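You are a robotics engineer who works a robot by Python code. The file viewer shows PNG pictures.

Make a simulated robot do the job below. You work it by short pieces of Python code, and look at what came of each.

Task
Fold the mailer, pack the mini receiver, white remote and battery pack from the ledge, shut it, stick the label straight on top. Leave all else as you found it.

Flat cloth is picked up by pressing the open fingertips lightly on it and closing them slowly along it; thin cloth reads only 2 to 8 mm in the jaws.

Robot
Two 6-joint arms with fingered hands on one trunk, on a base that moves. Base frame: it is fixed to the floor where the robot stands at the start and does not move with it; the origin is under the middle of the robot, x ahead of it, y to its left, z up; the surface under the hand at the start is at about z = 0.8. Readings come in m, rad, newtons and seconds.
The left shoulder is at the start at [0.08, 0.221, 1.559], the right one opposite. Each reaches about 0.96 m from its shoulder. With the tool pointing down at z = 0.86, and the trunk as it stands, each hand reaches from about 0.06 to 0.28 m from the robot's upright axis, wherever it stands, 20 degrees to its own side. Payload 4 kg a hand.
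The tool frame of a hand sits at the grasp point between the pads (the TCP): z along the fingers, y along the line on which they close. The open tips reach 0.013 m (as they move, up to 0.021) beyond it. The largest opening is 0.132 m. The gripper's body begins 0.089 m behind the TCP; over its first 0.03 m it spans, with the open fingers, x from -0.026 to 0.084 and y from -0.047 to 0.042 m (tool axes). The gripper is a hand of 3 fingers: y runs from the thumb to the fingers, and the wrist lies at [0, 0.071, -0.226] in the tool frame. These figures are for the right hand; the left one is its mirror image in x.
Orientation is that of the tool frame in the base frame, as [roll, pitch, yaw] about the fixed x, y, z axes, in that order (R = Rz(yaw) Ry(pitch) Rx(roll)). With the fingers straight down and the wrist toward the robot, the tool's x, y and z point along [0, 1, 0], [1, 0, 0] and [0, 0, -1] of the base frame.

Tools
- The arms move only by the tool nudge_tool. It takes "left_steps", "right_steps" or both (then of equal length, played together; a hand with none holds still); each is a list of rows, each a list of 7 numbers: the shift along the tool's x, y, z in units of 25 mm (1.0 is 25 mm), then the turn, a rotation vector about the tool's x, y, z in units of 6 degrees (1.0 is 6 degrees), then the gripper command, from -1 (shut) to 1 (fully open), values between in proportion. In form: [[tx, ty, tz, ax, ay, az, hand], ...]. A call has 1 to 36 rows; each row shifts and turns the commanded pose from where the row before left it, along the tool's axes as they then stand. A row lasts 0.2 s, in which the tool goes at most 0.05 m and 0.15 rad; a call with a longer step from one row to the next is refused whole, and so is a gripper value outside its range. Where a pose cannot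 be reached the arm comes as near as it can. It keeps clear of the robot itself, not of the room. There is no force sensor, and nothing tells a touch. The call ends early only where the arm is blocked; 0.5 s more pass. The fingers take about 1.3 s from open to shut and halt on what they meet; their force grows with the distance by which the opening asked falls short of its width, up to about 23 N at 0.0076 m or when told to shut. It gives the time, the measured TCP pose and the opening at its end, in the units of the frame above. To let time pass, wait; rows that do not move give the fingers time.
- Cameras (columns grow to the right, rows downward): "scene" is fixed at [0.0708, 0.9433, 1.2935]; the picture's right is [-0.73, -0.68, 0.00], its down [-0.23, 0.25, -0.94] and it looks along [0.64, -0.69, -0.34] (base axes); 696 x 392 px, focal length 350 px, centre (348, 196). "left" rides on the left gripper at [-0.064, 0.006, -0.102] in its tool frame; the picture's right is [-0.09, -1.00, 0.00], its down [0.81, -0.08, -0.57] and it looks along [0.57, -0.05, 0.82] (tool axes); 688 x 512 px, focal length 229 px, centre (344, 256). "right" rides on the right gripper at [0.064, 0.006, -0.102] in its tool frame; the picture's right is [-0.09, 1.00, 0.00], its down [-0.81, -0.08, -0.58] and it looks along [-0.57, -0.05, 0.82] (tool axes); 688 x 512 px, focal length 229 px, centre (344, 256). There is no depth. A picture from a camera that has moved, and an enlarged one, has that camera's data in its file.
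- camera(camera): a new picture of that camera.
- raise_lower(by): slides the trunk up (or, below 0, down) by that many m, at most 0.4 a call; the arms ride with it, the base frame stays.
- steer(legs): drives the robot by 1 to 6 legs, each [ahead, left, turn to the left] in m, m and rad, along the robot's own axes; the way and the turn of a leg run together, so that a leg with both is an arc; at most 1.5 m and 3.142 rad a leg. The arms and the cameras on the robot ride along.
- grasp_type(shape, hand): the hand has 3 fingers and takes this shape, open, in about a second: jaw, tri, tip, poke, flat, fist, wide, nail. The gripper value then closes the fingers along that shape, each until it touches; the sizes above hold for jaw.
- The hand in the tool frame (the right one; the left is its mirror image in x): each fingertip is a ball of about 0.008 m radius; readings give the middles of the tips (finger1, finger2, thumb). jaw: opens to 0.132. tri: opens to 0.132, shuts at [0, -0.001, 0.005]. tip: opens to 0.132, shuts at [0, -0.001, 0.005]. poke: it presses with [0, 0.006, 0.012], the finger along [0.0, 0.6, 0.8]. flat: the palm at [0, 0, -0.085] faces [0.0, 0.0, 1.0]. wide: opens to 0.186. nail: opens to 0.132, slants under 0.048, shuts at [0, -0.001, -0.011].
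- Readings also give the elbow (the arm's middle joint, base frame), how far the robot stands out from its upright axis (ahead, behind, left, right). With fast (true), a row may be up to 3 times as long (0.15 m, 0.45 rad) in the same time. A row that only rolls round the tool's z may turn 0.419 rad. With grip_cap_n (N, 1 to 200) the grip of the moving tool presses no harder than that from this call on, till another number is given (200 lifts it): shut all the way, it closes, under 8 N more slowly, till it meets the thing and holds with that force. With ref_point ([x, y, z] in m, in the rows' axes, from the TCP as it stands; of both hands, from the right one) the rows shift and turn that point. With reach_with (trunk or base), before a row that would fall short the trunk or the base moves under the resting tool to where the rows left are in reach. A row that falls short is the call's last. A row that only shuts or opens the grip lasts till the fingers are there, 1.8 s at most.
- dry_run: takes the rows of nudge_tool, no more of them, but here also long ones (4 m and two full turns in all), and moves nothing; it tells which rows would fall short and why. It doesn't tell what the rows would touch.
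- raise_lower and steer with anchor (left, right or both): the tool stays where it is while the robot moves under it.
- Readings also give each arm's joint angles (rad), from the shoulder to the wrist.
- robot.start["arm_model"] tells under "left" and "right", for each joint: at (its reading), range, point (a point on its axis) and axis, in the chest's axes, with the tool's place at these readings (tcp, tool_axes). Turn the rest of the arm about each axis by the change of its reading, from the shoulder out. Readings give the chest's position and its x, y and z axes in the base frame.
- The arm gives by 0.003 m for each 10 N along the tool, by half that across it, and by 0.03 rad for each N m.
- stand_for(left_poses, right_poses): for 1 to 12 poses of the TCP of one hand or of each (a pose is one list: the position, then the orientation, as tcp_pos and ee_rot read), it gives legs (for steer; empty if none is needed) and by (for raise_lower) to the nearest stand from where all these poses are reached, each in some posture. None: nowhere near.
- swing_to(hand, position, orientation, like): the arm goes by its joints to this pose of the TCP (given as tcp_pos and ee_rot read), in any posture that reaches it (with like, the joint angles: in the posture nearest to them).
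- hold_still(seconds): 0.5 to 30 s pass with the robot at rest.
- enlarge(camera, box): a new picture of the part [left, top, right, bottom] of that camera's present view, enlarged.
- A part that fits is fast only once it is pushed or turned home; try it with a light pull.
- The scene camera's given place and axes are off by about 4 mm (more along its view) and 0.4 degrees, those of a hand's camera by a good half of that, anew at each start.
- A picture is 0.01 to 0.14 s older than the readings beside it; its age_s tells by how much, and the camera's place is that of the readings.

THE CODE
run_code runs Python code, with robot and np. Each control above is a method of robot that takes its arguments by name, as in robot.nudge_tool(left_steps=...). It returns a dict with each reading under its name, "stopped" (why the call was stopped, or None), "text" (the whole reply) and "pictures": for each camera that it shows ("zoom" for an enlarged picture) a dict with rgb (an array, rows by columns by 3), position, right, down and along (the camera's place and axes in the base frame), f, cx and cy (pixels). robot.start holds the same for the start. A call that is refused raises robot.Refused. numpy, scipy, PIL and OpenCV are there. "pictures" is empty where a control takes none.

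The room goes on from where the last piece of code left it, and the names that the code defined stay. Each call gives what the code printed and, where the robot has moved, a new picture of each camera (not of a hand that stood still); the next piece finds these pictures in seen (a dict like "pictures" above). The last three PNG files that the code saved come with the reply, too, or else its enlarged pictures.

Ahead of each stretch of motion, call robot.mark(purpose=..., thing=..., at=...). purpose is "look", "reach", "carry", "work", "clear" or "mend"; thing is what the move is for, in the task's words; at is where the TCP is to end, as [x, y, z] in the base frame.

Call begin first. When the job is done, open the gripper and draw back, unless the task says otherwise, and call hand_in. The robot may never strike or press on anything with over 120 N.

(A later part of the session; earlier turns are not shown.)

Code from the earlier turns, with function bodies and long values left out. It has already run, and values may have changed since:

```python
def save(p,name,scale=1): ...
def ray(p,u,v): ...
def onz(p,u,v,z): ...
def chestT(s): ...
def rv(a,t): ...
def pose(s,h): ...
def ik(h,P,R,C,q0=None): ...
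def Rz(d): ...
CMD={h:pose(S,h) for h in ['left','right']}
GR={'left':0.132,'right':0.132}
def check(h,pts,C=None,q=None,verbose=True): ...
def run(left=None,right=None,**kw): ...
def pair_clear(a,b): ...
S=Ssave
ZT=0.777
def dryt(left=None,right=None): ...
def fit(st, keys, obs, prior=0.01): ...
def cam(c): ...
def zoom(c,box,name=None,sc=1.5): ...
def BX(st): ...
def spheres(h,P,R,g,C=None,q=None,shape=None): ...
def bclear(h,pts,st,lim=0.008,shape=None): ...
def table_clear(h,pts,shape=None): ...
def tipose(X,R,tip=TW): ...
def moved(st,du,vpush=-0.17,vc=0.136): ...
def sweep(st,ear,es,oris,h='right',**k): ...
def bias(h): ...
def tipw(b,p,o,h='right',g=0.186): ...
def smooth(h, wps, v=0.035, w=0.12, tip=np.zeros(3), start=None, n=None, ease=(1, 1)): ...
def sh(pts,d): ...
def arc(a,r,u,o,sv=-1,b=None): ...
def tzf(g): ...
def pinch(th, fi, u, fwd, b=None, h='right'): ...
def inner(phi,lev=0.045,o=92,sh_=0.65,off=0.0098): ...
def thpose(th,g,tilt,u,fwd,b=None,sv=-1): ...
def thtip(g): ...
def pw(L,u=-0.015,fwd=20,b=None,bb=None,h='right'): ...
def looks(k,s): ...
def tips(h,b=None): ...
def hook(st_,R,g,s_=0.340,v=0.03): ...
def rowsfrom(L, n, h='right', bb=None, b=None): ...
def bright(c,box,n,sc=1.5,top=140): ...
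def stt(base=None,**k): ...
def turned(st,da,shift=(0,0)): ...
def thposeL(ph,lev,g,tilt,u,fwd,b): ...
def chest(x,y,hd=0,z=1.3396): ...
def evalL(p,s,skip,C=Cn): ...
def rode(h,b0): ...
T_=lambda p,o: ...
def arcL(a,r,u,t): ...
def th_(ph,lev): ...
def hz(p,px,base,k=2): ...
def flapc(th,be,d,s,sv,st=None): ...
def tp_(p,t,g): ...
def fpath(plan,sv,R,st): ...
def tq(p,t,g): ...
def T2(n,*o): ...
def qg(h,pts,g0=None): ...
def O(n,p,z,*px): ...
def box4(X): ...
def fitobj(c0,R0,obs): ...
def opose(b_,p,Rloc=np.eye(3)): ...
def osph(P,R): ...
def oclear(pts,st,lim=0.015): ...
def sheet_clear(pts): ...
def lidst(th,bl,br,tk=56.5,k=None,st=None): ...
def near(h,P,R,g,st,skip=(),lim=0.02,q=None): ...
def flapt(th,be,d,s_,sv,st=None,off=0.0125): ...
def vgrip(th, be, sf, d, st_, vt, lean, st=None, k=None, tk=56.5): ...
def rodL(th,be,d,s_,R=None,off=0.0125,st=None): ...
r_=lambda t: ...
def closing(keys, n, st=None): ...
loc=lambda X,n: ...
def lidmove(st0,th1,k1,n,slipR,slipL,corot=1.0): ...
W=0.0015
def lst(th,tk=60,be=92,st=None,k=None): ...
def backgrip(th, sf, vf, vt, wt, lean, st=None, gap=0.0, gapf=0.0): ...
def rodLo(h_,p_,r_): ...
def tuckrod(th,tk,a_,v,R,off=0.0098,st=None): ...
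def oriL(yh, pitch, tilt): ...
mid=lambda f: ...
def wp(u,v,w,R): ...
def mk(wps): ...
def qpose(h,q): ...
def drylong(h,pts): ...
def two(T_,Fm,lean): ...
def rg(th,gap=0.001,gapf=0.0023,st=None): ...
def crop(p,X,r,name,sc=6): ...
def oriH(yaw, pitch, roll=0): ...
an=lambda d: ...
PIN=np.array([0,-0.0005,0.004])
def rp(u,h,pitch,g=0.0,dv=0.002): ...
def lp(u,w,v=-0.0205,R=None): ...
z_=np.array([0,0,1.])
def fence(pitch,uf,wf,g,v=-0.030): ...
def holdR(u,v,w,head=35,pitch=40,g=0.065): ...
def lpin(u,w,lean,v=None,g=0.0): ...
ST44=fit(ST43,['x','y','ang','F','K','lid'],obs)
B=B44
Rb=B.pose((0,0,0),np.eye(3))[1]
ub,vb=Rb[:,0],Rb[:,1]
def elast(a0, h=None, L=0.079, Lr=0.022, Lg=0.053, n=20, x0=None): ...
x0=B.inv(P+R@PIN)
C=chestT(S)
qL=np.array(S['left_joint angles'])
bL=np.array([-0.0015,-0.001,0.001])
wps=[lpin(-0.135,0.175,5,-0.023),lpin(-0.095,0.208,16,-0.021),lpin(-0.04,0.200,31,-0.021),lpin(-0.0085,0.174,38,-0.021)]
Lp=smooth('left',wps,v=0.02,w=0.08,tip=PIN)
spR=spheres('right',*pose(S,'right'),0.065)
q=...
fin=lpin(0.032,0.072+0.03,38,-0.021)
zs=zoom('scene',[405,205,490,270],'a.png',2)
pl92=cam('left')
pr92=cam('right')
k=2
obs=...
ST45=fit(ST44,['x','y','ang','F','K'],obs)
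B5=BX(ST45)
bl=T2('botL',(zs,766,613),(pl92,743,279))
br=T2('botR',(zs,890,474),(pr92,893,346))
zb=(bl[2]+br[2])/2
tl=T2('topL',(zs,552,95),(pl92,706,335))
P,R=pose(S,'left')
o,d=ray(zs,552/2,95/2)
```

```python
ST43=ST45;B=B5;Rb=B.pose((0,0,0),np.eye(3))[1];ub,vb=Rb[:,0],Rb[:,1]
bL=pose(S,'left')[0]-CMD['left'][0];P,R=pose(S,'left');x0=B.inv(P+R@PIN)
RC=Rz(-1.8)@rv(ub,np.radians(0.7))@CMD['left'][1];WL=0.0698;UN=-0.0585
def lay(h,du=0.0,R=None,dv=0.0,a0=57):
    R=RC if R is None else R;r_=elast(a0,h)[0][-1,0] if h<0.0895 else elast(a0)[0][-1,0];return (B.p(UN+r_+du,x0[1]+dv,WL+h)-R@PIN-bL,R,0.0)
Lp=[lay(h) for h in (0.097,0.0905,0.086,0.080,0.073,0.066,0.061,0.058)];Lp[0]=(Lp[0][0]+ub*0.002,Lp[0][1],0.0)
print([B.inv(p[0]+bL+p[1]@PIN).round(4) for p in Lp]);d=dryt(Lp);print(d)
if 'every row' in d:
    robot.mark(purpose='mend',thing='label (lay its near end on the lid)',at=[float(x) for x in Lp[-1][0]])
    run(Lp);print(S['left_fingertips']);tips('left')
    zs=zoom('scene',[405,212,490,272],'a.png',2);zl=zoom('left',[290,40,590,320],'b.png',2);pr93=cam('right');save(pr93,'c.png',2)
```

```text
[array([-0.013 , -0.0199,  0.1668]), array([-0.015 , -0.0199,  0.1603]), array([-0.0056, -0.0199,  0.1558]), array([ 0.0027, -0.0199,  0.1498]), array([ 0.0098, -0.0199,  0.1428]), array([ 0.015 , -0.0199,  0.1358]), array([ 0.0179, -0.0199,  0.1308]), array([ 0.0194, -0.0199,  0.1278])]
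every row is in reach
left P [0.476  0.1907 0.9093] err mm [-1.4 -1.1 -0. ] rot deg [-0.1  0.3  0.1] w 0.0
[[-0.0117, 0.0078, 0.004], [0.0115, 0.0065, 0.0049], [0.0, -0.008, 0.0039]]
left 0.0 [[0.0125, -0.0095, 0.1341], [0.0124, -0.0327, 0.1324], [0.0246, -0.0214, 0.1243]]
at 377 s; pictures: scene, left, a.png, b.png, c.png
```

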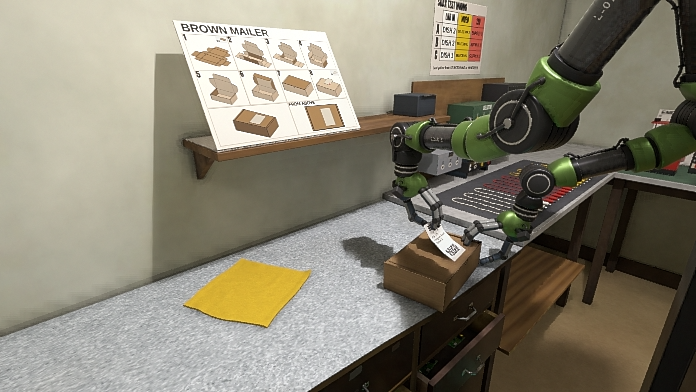

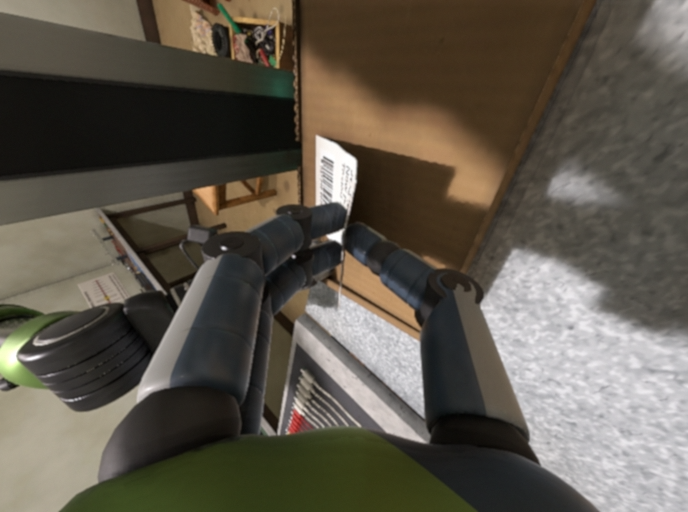

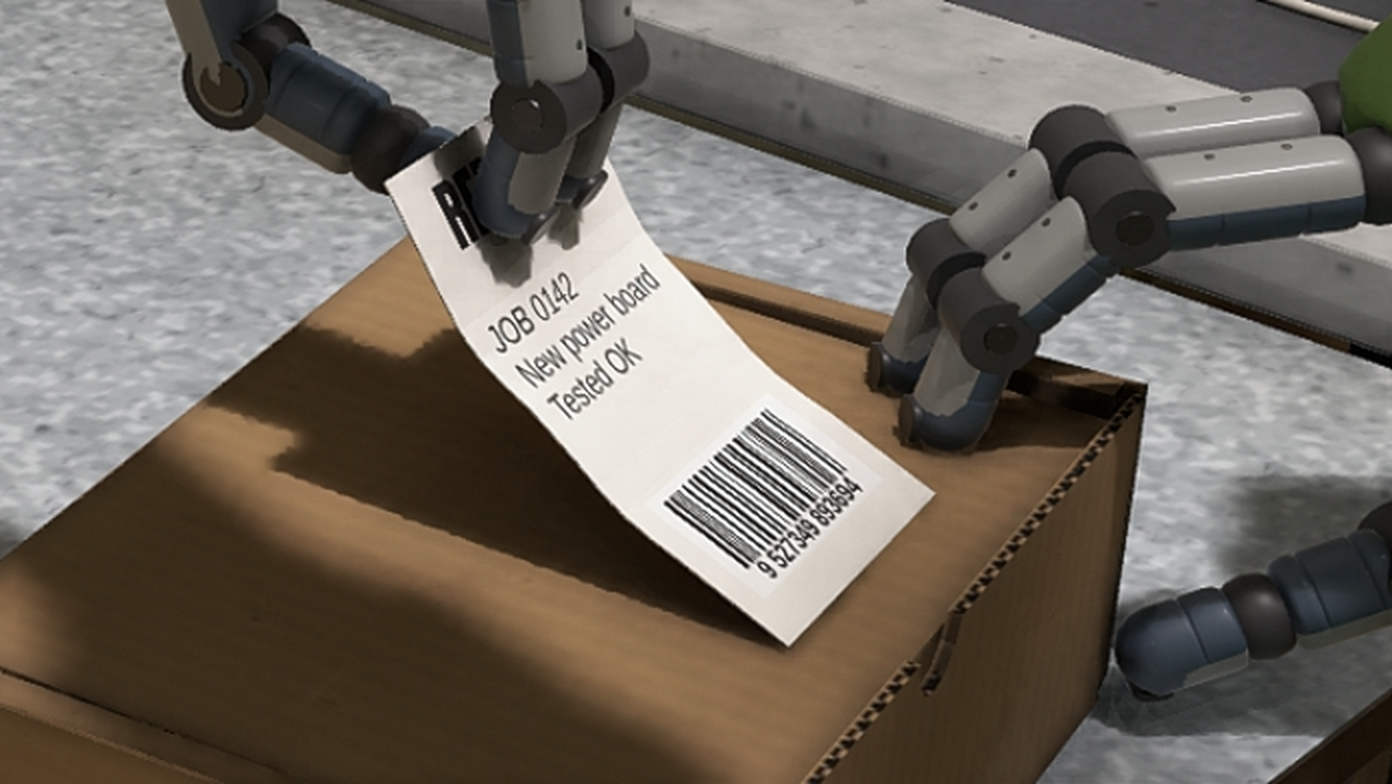

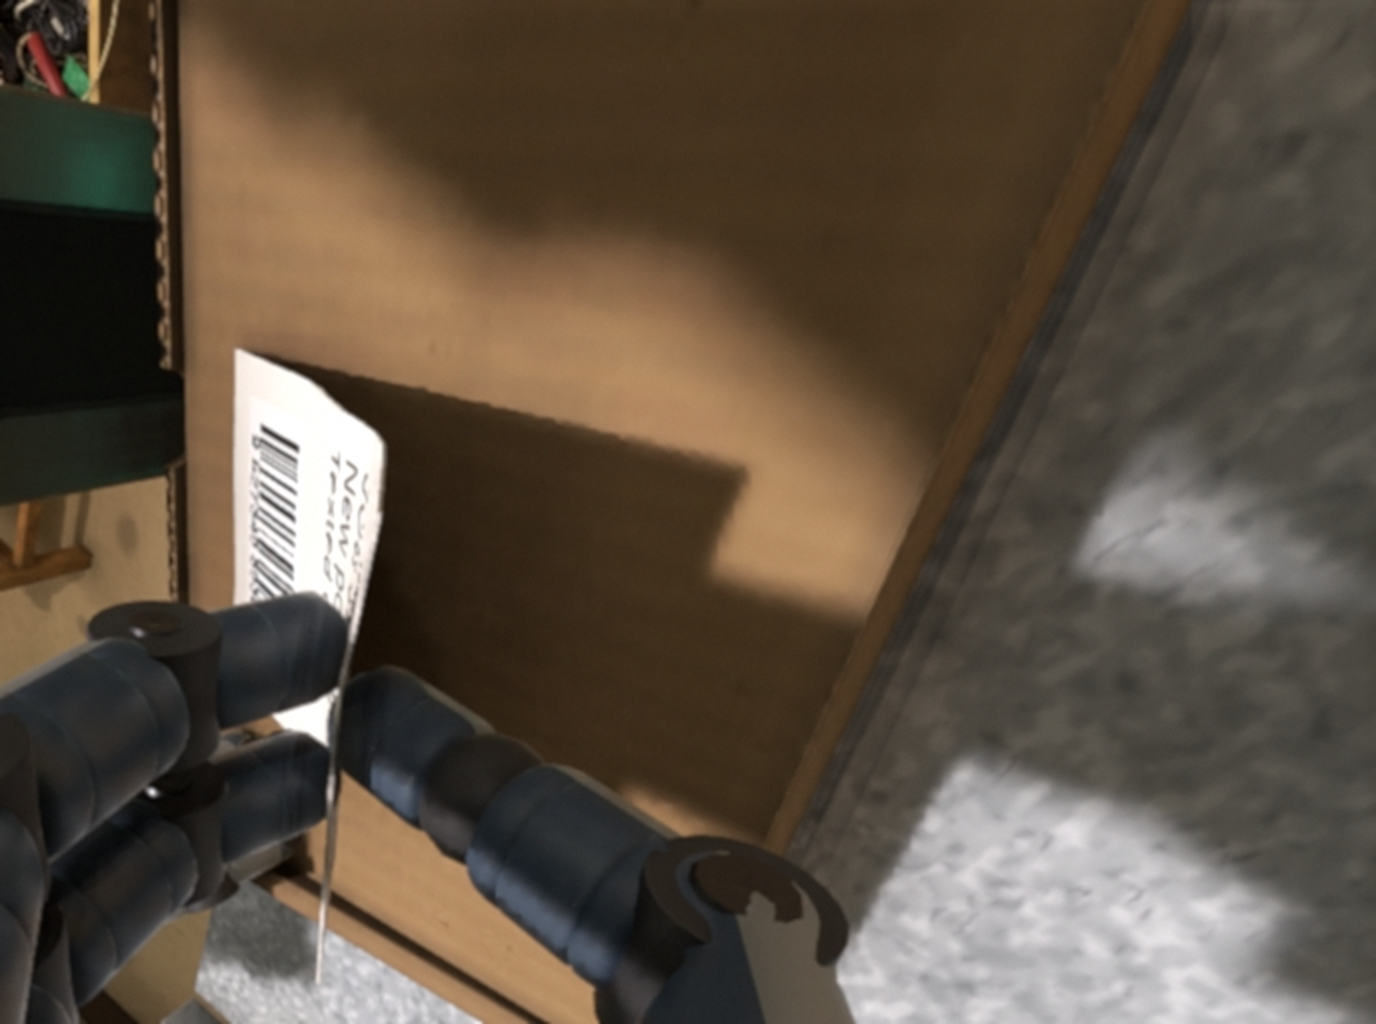

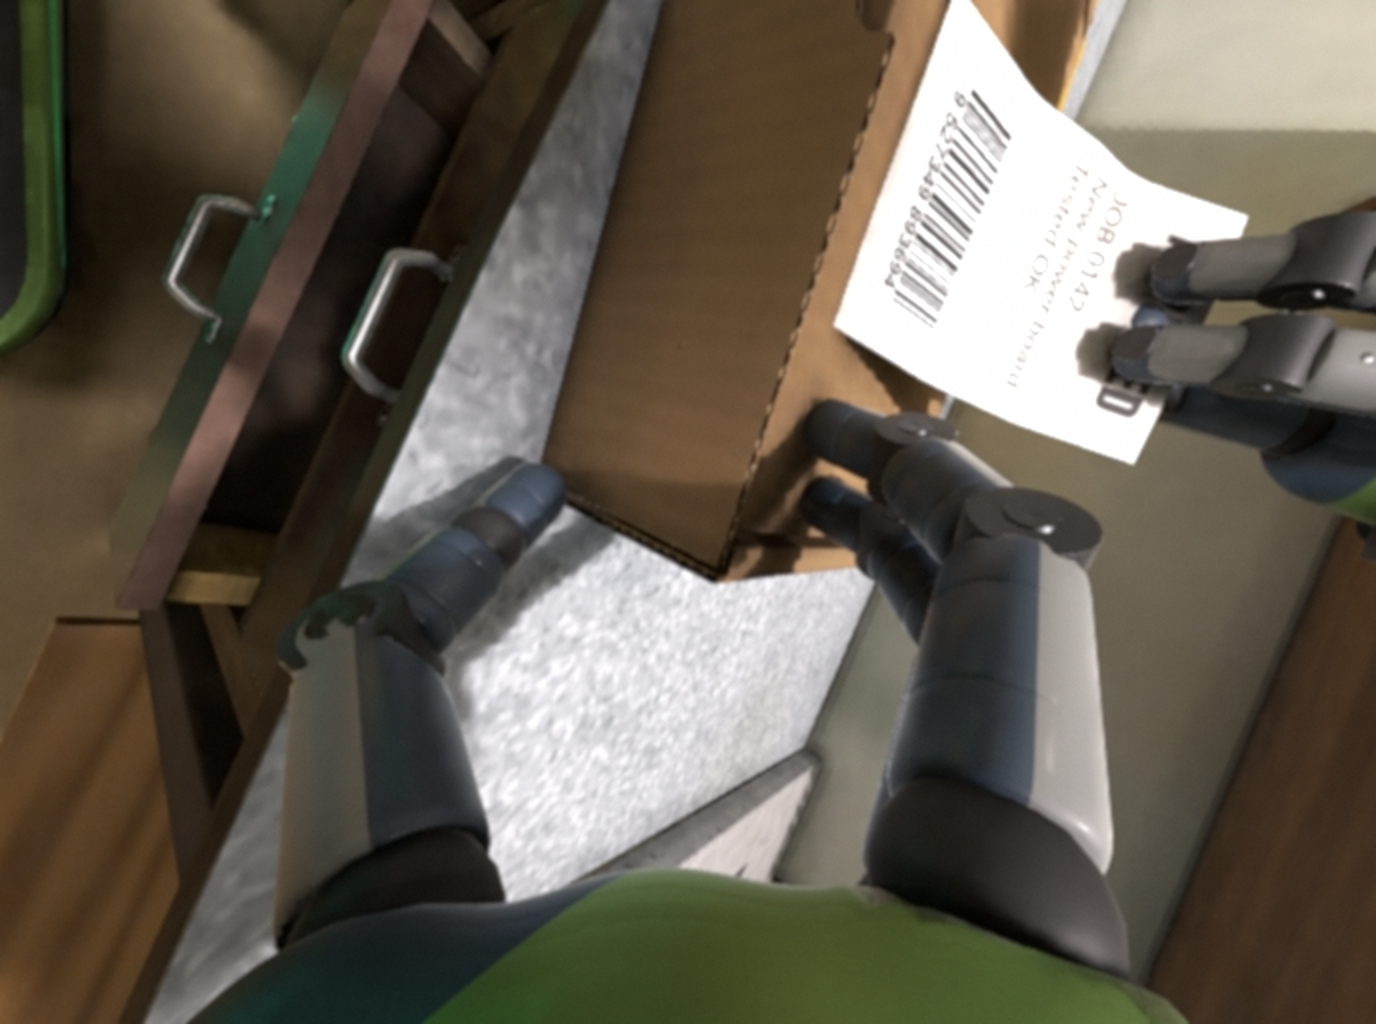

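```python
def onl(p,px,w=0.0700): return B.inv(onz(p,px[0]/2,px[1]/2,ZT+w))
for nm,p,lab,lidE in (('scene',zs,((790,647),(935,492)),((826,780),(1135,392))),('left',zl,((234,349),(235,605)),((180,20),(186,590))),('right',pr93,((951,0),(834,326)),((892,36),(728,570)))):
    a1,a2=[onl(p,x) for x in lab];e1,e2=[onl(p,x,0.0695 if nm=='left' else 0.0715) for x in lidE];print(nm,a1.round(4),a2.round(4),'edge %.1f'%(an(a1-a2)-90),'| box',e1.round(4),e2.round(4),'%.1f'%(an(e1-e2)-90))
bl=T2('botL',(zs,790,647),(zl,234,349));br=T2('botR',(zs,935,492),(pr93,834,326));tl=T2('topL',(zs,385,184),(pr93,1249,215));tr=T2('topR',(zl,318,985),(pr93,1135,464))
for X in (bl,br,tl,tr): print(B.inv(X).round(4))
```

```text
scene [-0.0579  0.0164  0.07  ] [-0.0584 -0.0582  0.07  ] edge -0.4 | box [-0.0811  0.059   0.0715] [-0.0771 -0.1217  0.0715] 1.2
left [-0.0588  0.0154  0.07  ] [-0.0573 -0.0423  0.07  ] edge 1.5 | box [-0.0745  0.069   0.0695] [-0.0755 -0.0438  0.0695] -0.5
right [-0.0548  0.0203  0.07  ] [-0.0572 -0.0571  0.07  ] edge -1.8 | box [-0.0781 -0.0078  0.0715] [-0.0717 -0.122   0.0715] 3.2
botL [0.3939 0.22   0.8471] [0.5 0.5]
botR [0.4006 0.147  0.8475] [0.1 0.1]
topL [0.4806 0.2297 0.9187] [0.5 0.5]
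topR [0.4886 0.1538 0.9188] [0.3 0.3]
[-0.0581  0.0157  0.0701]
[-0.0585 -0.0575  0.0705]
[0.0291 0.017  0.1417]
[ 0.0297 -0.0594  0.1418]
at 377 s; pictures: none, as the robot has not moved
```

```python
Lp=[lay(h) for h in (0.054,0.048,0.042,0.037,0.033,0.031)]
bR=np.array([-0.0022,0.0018,0.001])
Rp=[(CMD['right'][0],CMD['right'][1],GR['right'])]*3+sh([holdR(-0.047,-0.0915,0.081,pitch=42),holdR(-0.047,-0.087,0.089,pitch=42),holdR(-0.0465,-0.068,0.093,pitch=42,head=32),holdR(-0.046,-0.043,0.093,pitch=42,head=28),holdR(-0.046,-0.026,0.090,pitch=42,head=25),holdR(-0.046,-0.022,0.083,pitch=42,head=24),holdR(-0.046,-0.022,0.0765,pitch=42,head=24),holdR(-0.046,-0.022,0.0735,pitch=42,head=24)],-bR)
Lp+=[Lp[-1]]*(len(Rp)-len(Lp))
print([B.inv(p[0]+bL+p[1]@PIN).round(4) for p in Lp[:6]]);bclear('left',sh(Lp,bL),ST45,0.02);bclear('right',sh(Rp[3:],bR),ST45,0.006);table_clear('right',sh(Rp,bR))
print('pair',min(pair_clear(spheres('left',*a_),spheres('right',*b__)) for a_,b__ in zip(Lp,Rp)));check('right',Rp);d=dryt(Lp,Rp);print(d)
if 'every row' in d:
    robot.mark(purpose='work',thing='label (press its near end onto the lid)',at=[float(x) for x in Rp[-1][0]])
    run(Lp,Rp);print(S['left_fingertips'],S['right_fingertips']);tips('left');tips('right')
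    zs=zoom('scene',[400,215,490,275],'a.png',2);zl=zoom('left',[220,40,560,340],'b.png',2);pr94=cam('right');save(pr94,'c.png',2)
```

```text
[array([ 0.0211, -0.0199,  0.1238]), array([ 0.023 , -0.0199,  0.1178]), array([ 0.025 , -0.0199,  0.1118]), array([ 0.0267, -0.0199,  0.1068]), array([ 0.028 , -0.0199,  0.1028]), array([ 0.0286, -0.0199,  0.1008])]
left near: {'lid': '12mm row5 sph33'}
right near: {'F': '4mm row1 sph25', 'lid': '-5mm row7 sph16', 'eFR': '4mm row1 sph25', 'oR': '5mm row0 sph25'}
right table clear 5mm row0 sph33
pair 0.04315201069896776
right rows 11 min margin 0.67 at 4 max dq 0.25 q end [-0.72 -0.37  0.    1.61 -0.06 -1.11  0.4 ]
every row is in reach
left P [0.4853 0.1911 0.8812] err mm [-1.3 -1.6 -1.1] rot deg [-0.3  0.2  0.2] w 0.0
right P [0.3847 0.1695 0.8263] err mm [-0.3  2.9  3.6] rot deg [ 0.3 -0.5  0.2] w 0.0659
[[-0.0123, 0.0059, 0.0044], [0.0115, 0.0065, 0.0049], [0.0, -0.008, 0.0039]] [[0.0118, 0.042, 0.005], [-0.0128, 0.0419, 0.0045], [0.0001, -0.0409, 0.0044]]
left 0.0 [[0.023, -0.0094, 0.1045], [0.0217, -0.0332, 0.1043], [0.0339, -0.0219, 0.0962]]
right 0.0659 [[-0.0482, -0.0099, 0.0775], [-0.0386, -0.0325, 0.0778], [-0.0938, -0.0432, 0.0157]]
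at 380 s; pictures: scene, right, left, a.png, b.png, c.png
```

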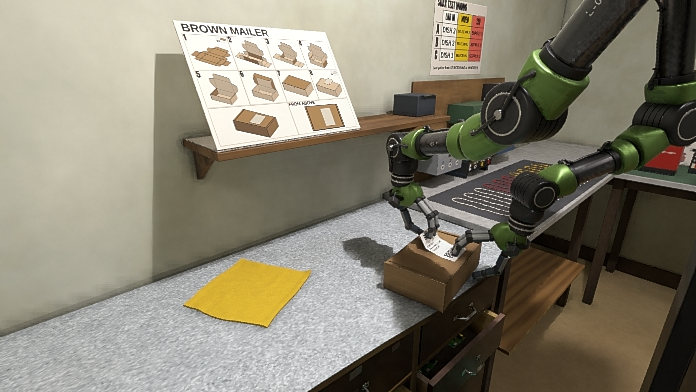

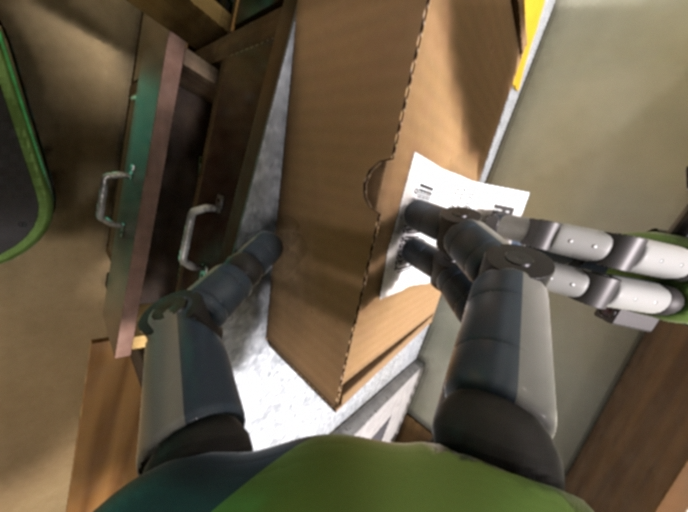

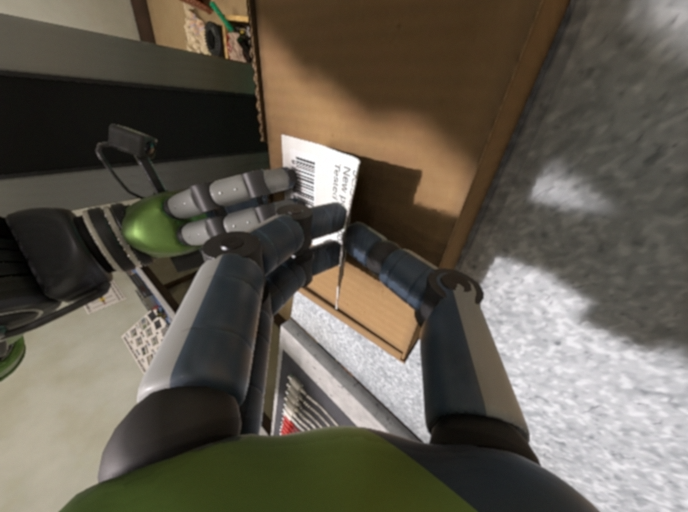

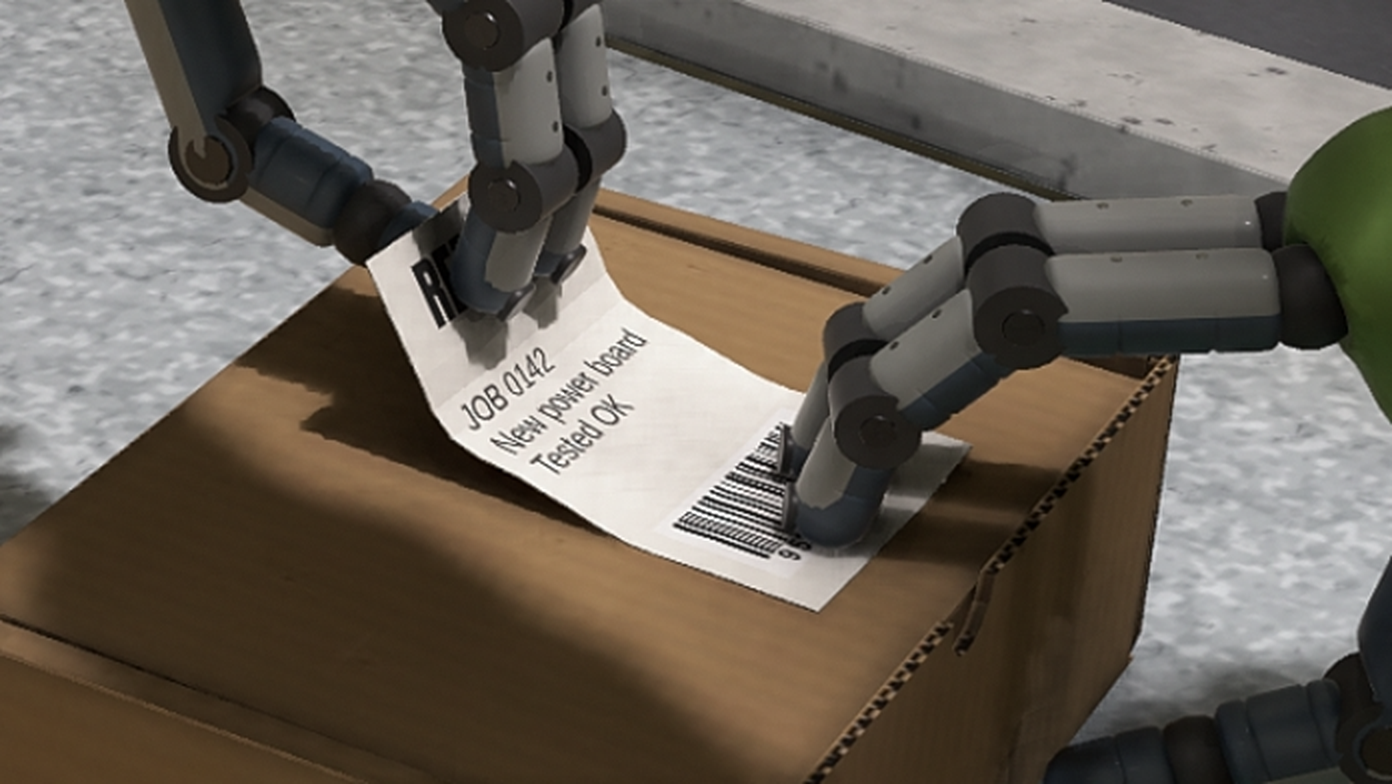

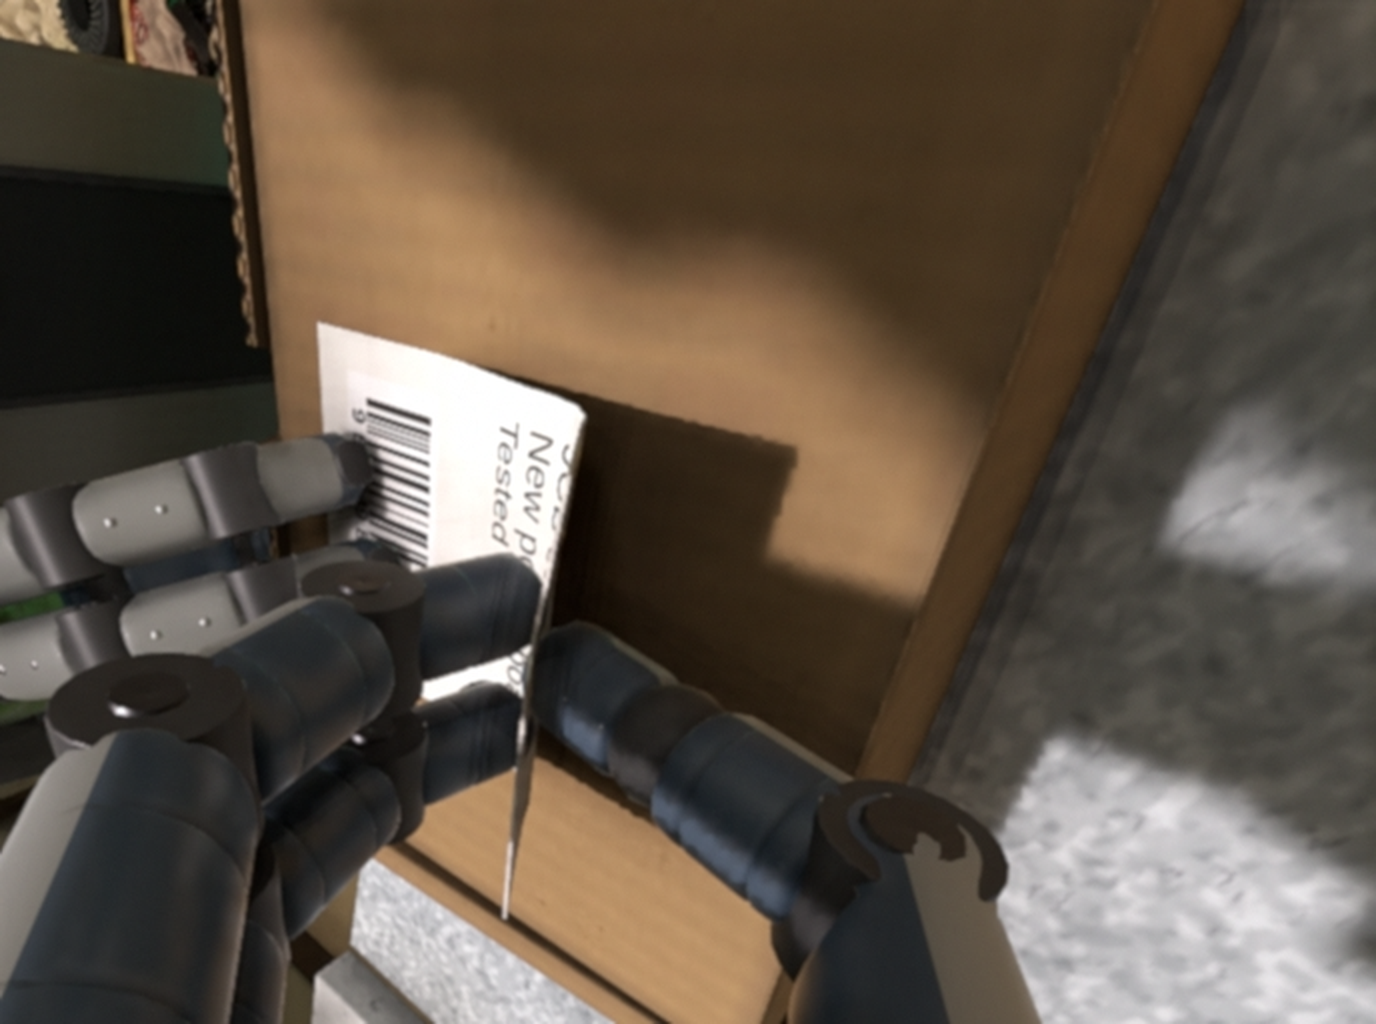

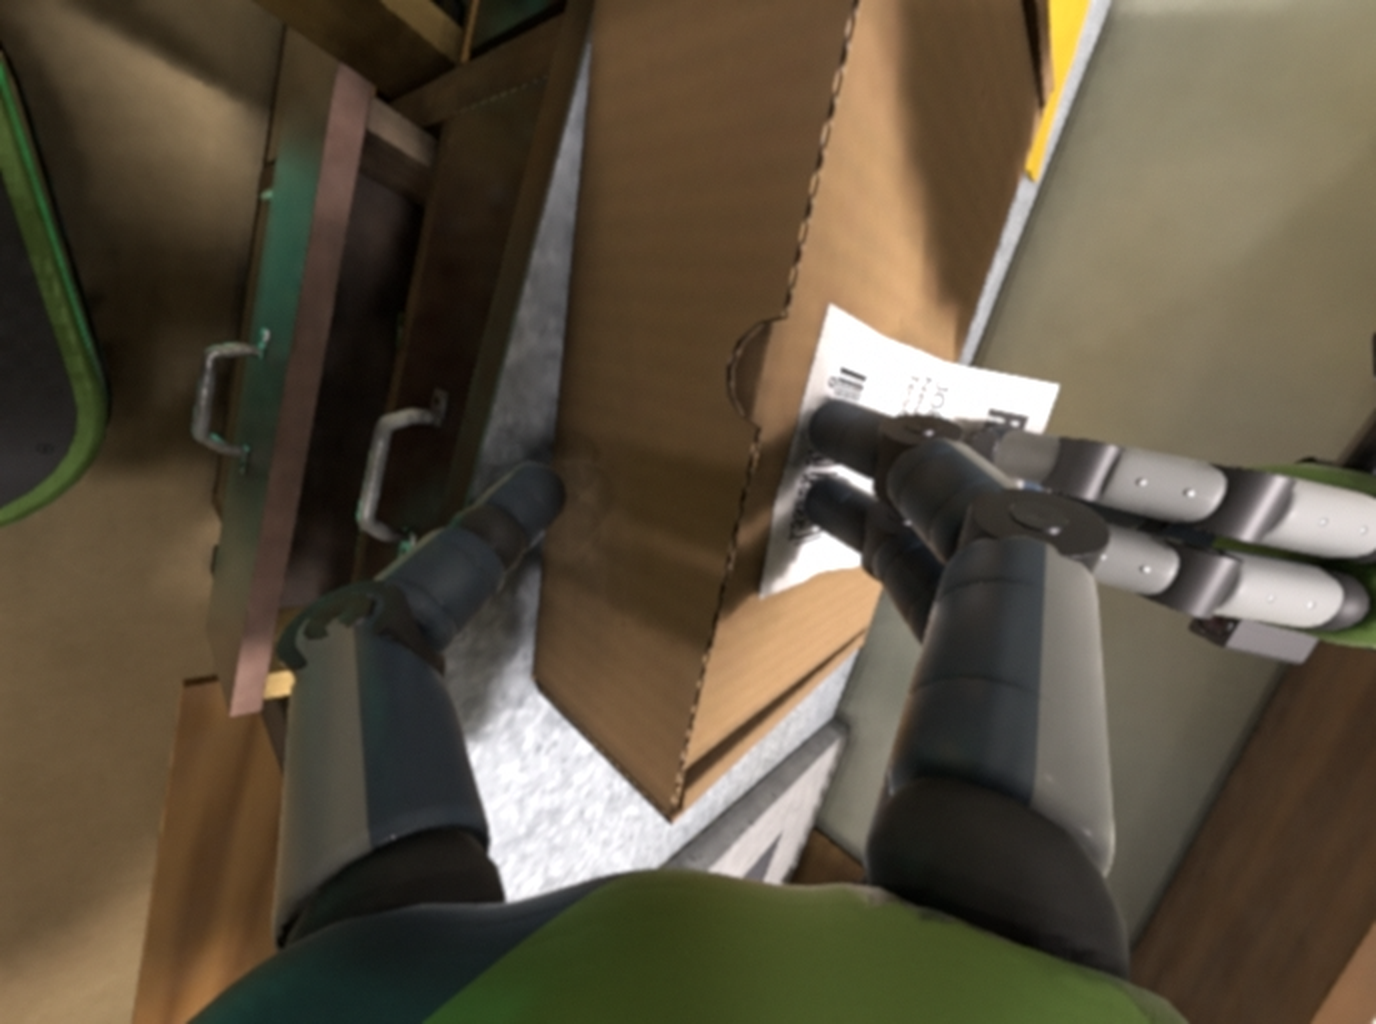

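```python
for nm,p,lab in (('scene',zs,((818,611),(972,444))),('right',pr94,((830,303),(760,597))),('scene side',zs,((632,544),(818,611))),('left side',zl,((440,352),(317,322)))):
    a1,a2=[onl(p,x) for x in lab];print(nm,a1.round(4),a2.round(4),'%.1f'%(an(a1-a2)))
for nm,p,e,w in (('right wall',pr94,((852,20),(678,810)),0.0715),('scene wall',zs,((812,778),(1166,360)),0.0715),('left lid',zl,((241,20),(272,340)),0.069)):
    a1,a2=[onl(p,x,w) for x in e];print(nm,a1.round(4),a2.round(4),'%.1f'%(an(a1-a2)))
robot.mark(purpose='clear',thing='label (let go of its far end)',at=[float(x) for x in CMD['left'][0]])
P,R=CMD['right'];run(None,[(P-z_*0.002,R,GR['right'])])
P,R=CMD['left'];t0=S['clock'];run([(P,R,0.026)]);print(S['clock']-t0,S['left_fingertips'],S['right_fingertips']);tips('left')
zs=zoom('scene',[400,215,490,275],'a.png',2);zl=zoom('left',[220,40,560,340],'b.png',2)
```

```text
scene [-0.0577  0.018   0.07  ] [-0.0578 -0.0622  0.07  ] 89.9
right [-0.058   0.0199  0.07  ] [-0.0552 -0.0578  0.07  ] 92.0
scene side [-0.0198  0.0153  0.07  ] [-0.0577  0.018   0.07  ] -4.2
left side [-0.0228  0.0155  0.07  ] [-0.0583  0.016   0.07  ] -0.9
right wall [-0.0791  0.0602  0.0715] [-0.0755 -0.1206  0.0715] 91.2
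scene wall [-0.079   0.0754  0.0715] [-0.0779 -0.1183  0.0715] 90.3
left lid [-0.0762  0.0644  0.069 ] [-0.0756  0.0101  0.069 ] 90.7
right P [0.3847 0.1693 0.826 ] err mm [-0.3  2.7  5.3] rot deg [ 0.4 -0.8  0.1] w 0.066
left P [0.4838 0.1916 0.8818] err mm [-2.8 -1.1 -0.5] rot deg [-0.2  0.5  0.1] w 0.0309
1.6999999999999886 [[-0.0116, 0.0207, 0.0048], [0.0119, 0.0199, 0.005], [0.0001, -0.0256, 0.0047]] [[0.0117, 0.0406, 0.0049], [-0.012, 0.0405, 0.0047], [0.0001, -0.0409, 0.0044]]
left 0.0309 [[0.0097, -0.0093, 0.114], [0.0097, -0.0328, 0.1131], [0.0457, -0.0216, 0.0852]]
at 383 s; pictures: scene, left, a.png, b.png
```

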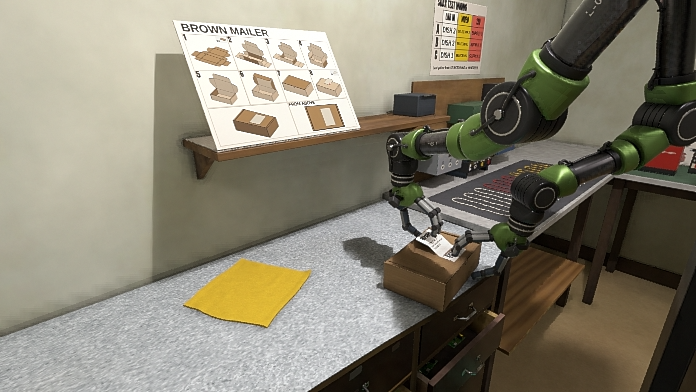

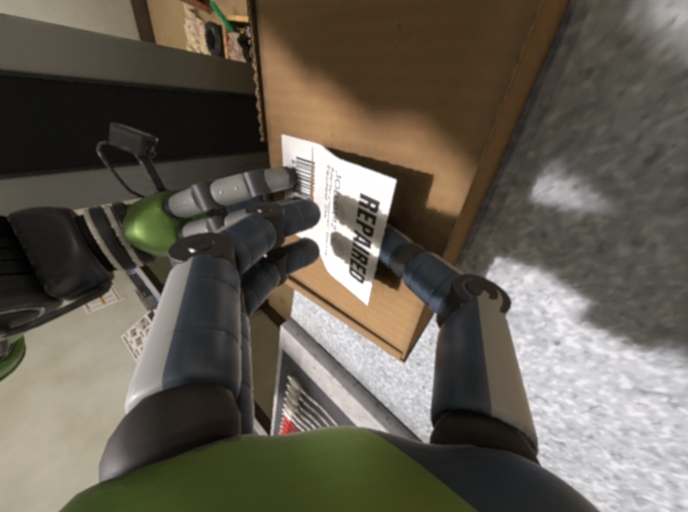

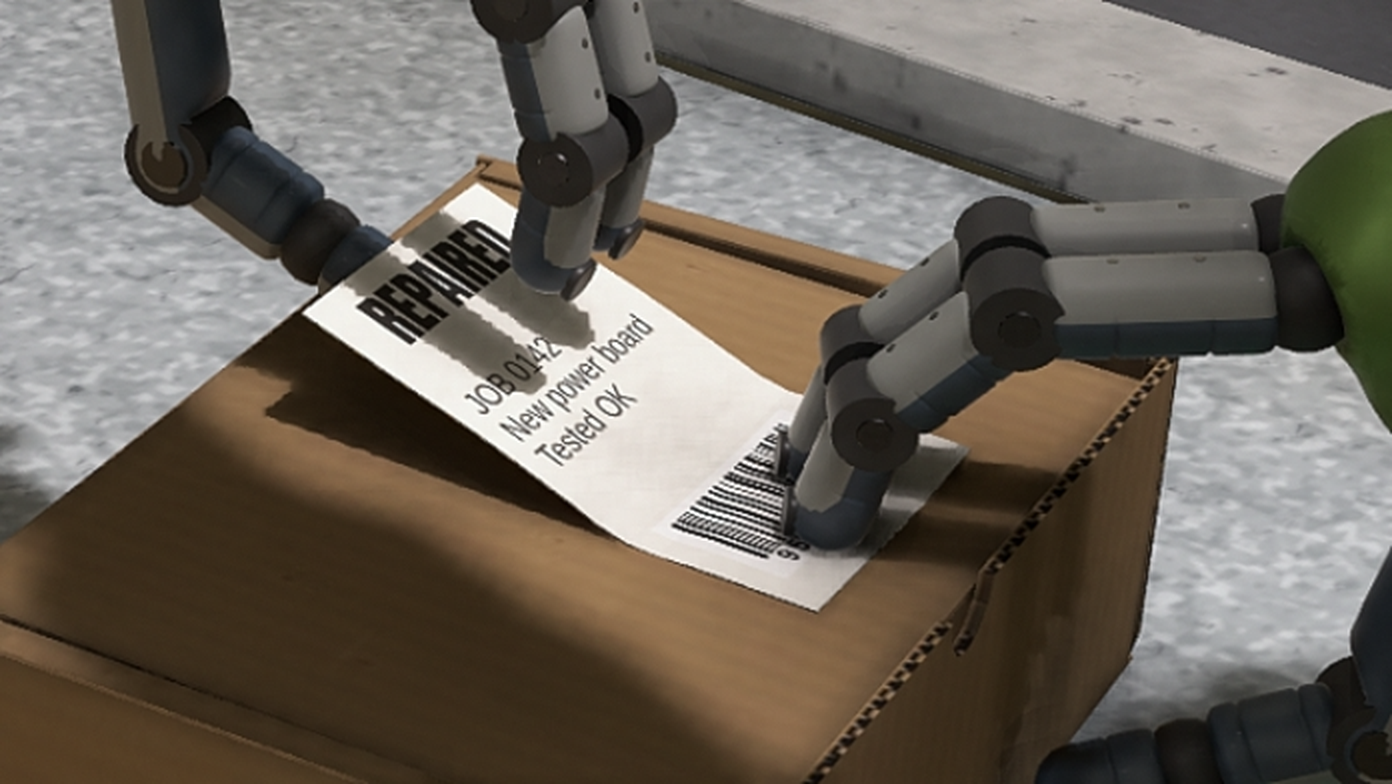

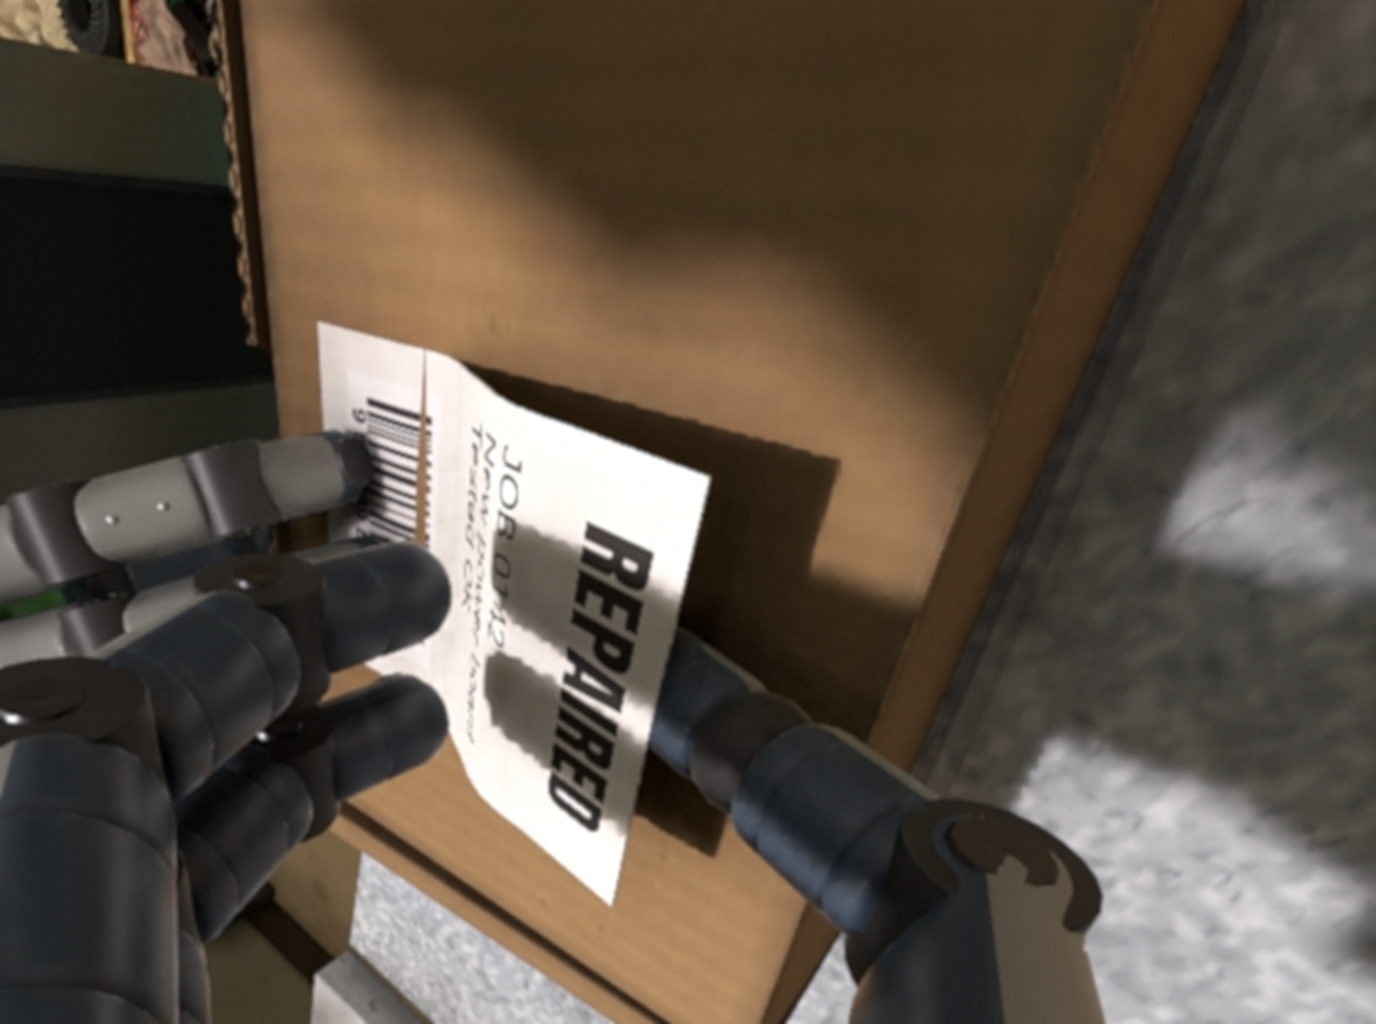

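```python
print({k:v for k,v in S.items() if k not in ('text','pictures')})
zoom('scene',[400,215,490,275],'a.png')
```

```text
{'stopped': None, 'clock': 382.2, 'left_tcp_pos': [0.4838, 0.1916, 0.8818], 'left_ee_rot': [2.47, 0.01, -1.497], 'left_gripper_width': 0.0309, 'left_shape': 'wide', 'left_fingertips': [[-0.0116, 0.0207, 0.0048], [0.0119, 0.0199, 0.005], [0.0001, -0.0256, 0.0047]], 'left_joint angles': [-0.531, 0.473, 0.0, 0.855, -0.021, -1.309, -2.705], 'left_elbow': [0.2635, 0.3091, 1.22], 'right_tcp_pos': [0.385, 0.1702, 0.8269], 'right_ee_rot': [2.286, 0.001, 2.085], 'right_gripper_width': 0.0647, 'right_shape': 'wide', 'right_fingertips': [[0.0117, 0.0406, 0.0049], [-0.012, 0.0405, 0.0047], [0.0001, -0.0409, 0.0044]], 'right_joint angles': [-0.74, -0.382, 0.0, 1.62, -0.07, -1.091, 0.424], 'right_elbow': [0.0858, -0.1372, 1.1749], 'trunk travel left (down, up)': [-0.79, 0.05], 'robot x, y, heading': [0.0313, 0.1507, 0.171], 'stands out': [0.591, 0.29, 0.318, 0.371], 'chest position': [0.0343, 0.1488, 1.5377], 'chest axes': [[0.9849, 0.1734, -0.0008], [-0.1734, 0.9849, 0.0008], [0.0009, -0.0007, 1.0]], 'arm_model': {'left': {'at': [0.05812, 0.93742, 0.0, 0.27943, -0.03944, -1.91183, -0.05777], 'range': [[-1.8675, 1.8675], [-1.15192, 2.16421], [0.0, 0.0], [0.03491, 2.56563], [-2.86234, 2.86234], [-2.00713, 2.00713], [-3.00197, 3.00197]], 'point': [[0.0737, 0.2206, 0.1041], [0.0741, 0.2207, 0.0005], [0.1648, 0.2259, -0.0658], [0.399, 0.2395, -0.1896], [0.4886, 0.2447, -0.2628], [0.7067, 0.2574, -0.3426], [0.662, 0.2574, -0.3965]], 'axis': [[-0.0038, -0.0001, 1.0], [0.0581, -0.9983, 0.0001], [0.0, 0.0, 0.0], [0.0581, -0.9983, 0.0001], [-0.9377, -0.0545, 0.343], [0.0445, -0.9983, -0.0369], [0.6382, 0.0, 0.7699]], 'slides': [False, False, False, False, False, False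, False], 'tcp': [0.6373, 0.2574, -0.5686], 'tool_axes': [[0.0, 1.0, 0.0001], [1.0, 0.0, 0.006], [0.006, 0.0001, -1.0]]}, 'right': {'at': [0.0, 0.67422, 0.0, 0.65502, 0.0, -2.02493, 0.0], 'range': [[-1.8675, 1.8675], [-1.15192, 2.16421], [0.0, 0.0], [0.03491, 2.56563], [-2.86234, 2.86234], [-2.00713, 2.00713], [-3.00197, 3.00197]], 'point': [[0.0737, -0.221, 0.104], [0.0741, -0.221, 0.0004], [0.1446, -0.221, -0.0872], [0.3388, -0.221, -0.2678], [0.4363, -0.221, -0.3305], [0.6623, -0.2209, -0.3852], [0.6177, -0.2209, -0.4391]], 'axis': [[0.0038, 0.0001, -1.0], [0.0, -1.0, -0.0001], [0.0, 0.0, 0.0], [0.0, -1.0, -0.0001], [0.9719, 0.0001, -0.2354], [0.0, -1.0, -0.0001], [-0.6378, 0.0, -0.7702]], 'slides': [False, False, False, False, False, False, False], 'tcp': [0.5931, -0.2209, -0.6113], 'tool_axes': [[0.0, 1.0, 0.0], [1.0, 0.0, 0.0064], [0.0064, 0.0, -1.0]]}}, "left joints allow a turn about the tool's z of": [0.175, -0.698], "right joints allow a turn about the tool's z of": [2.443, -3.491], 'stopped in leg 1': "the robot was blocked (the scanner: something stands in the base's way); the commanded pose is now the measured one"}
at 383 s; pictures: a.png
```

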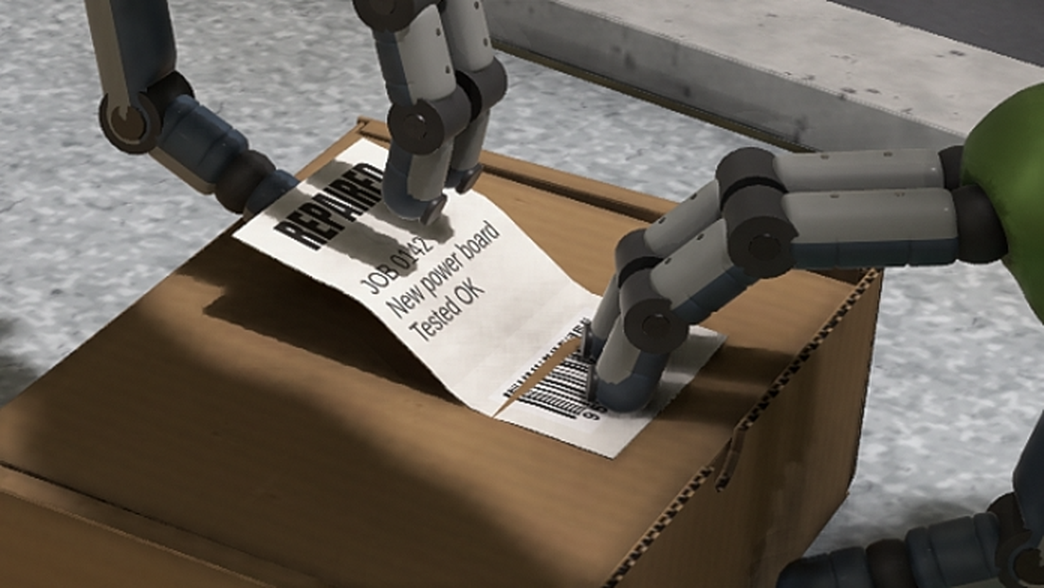

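```python
zoom('left',[220,40,560,340],'b.png')
p=cam('right'); save(p,'c.png',1.5)
p=cam('scene'); save(p,'d.png',2)
tips('left');tips('right')
print(CMD['left'][0],GR, x0)
```

```text
left 0.0309 [[0.0097, -0.0093, 0.114], [0.0097, -0.0328, 0.1131], [0.0457, -0.0216, 0.0852]]
right 0.0647 [[-0.0488, -0.0099, 0.0773], [-0.0394, -0.0317, 0.0774], [-0.0933, -0.0424, 0.0161]]
[0.4866 0.1927 0.8823] {'left': 0.026, 'right': 0.065} [-0.0082 -0.0199  0.1719]
at 383 s; pictures: b.png, c.png, d.png
```

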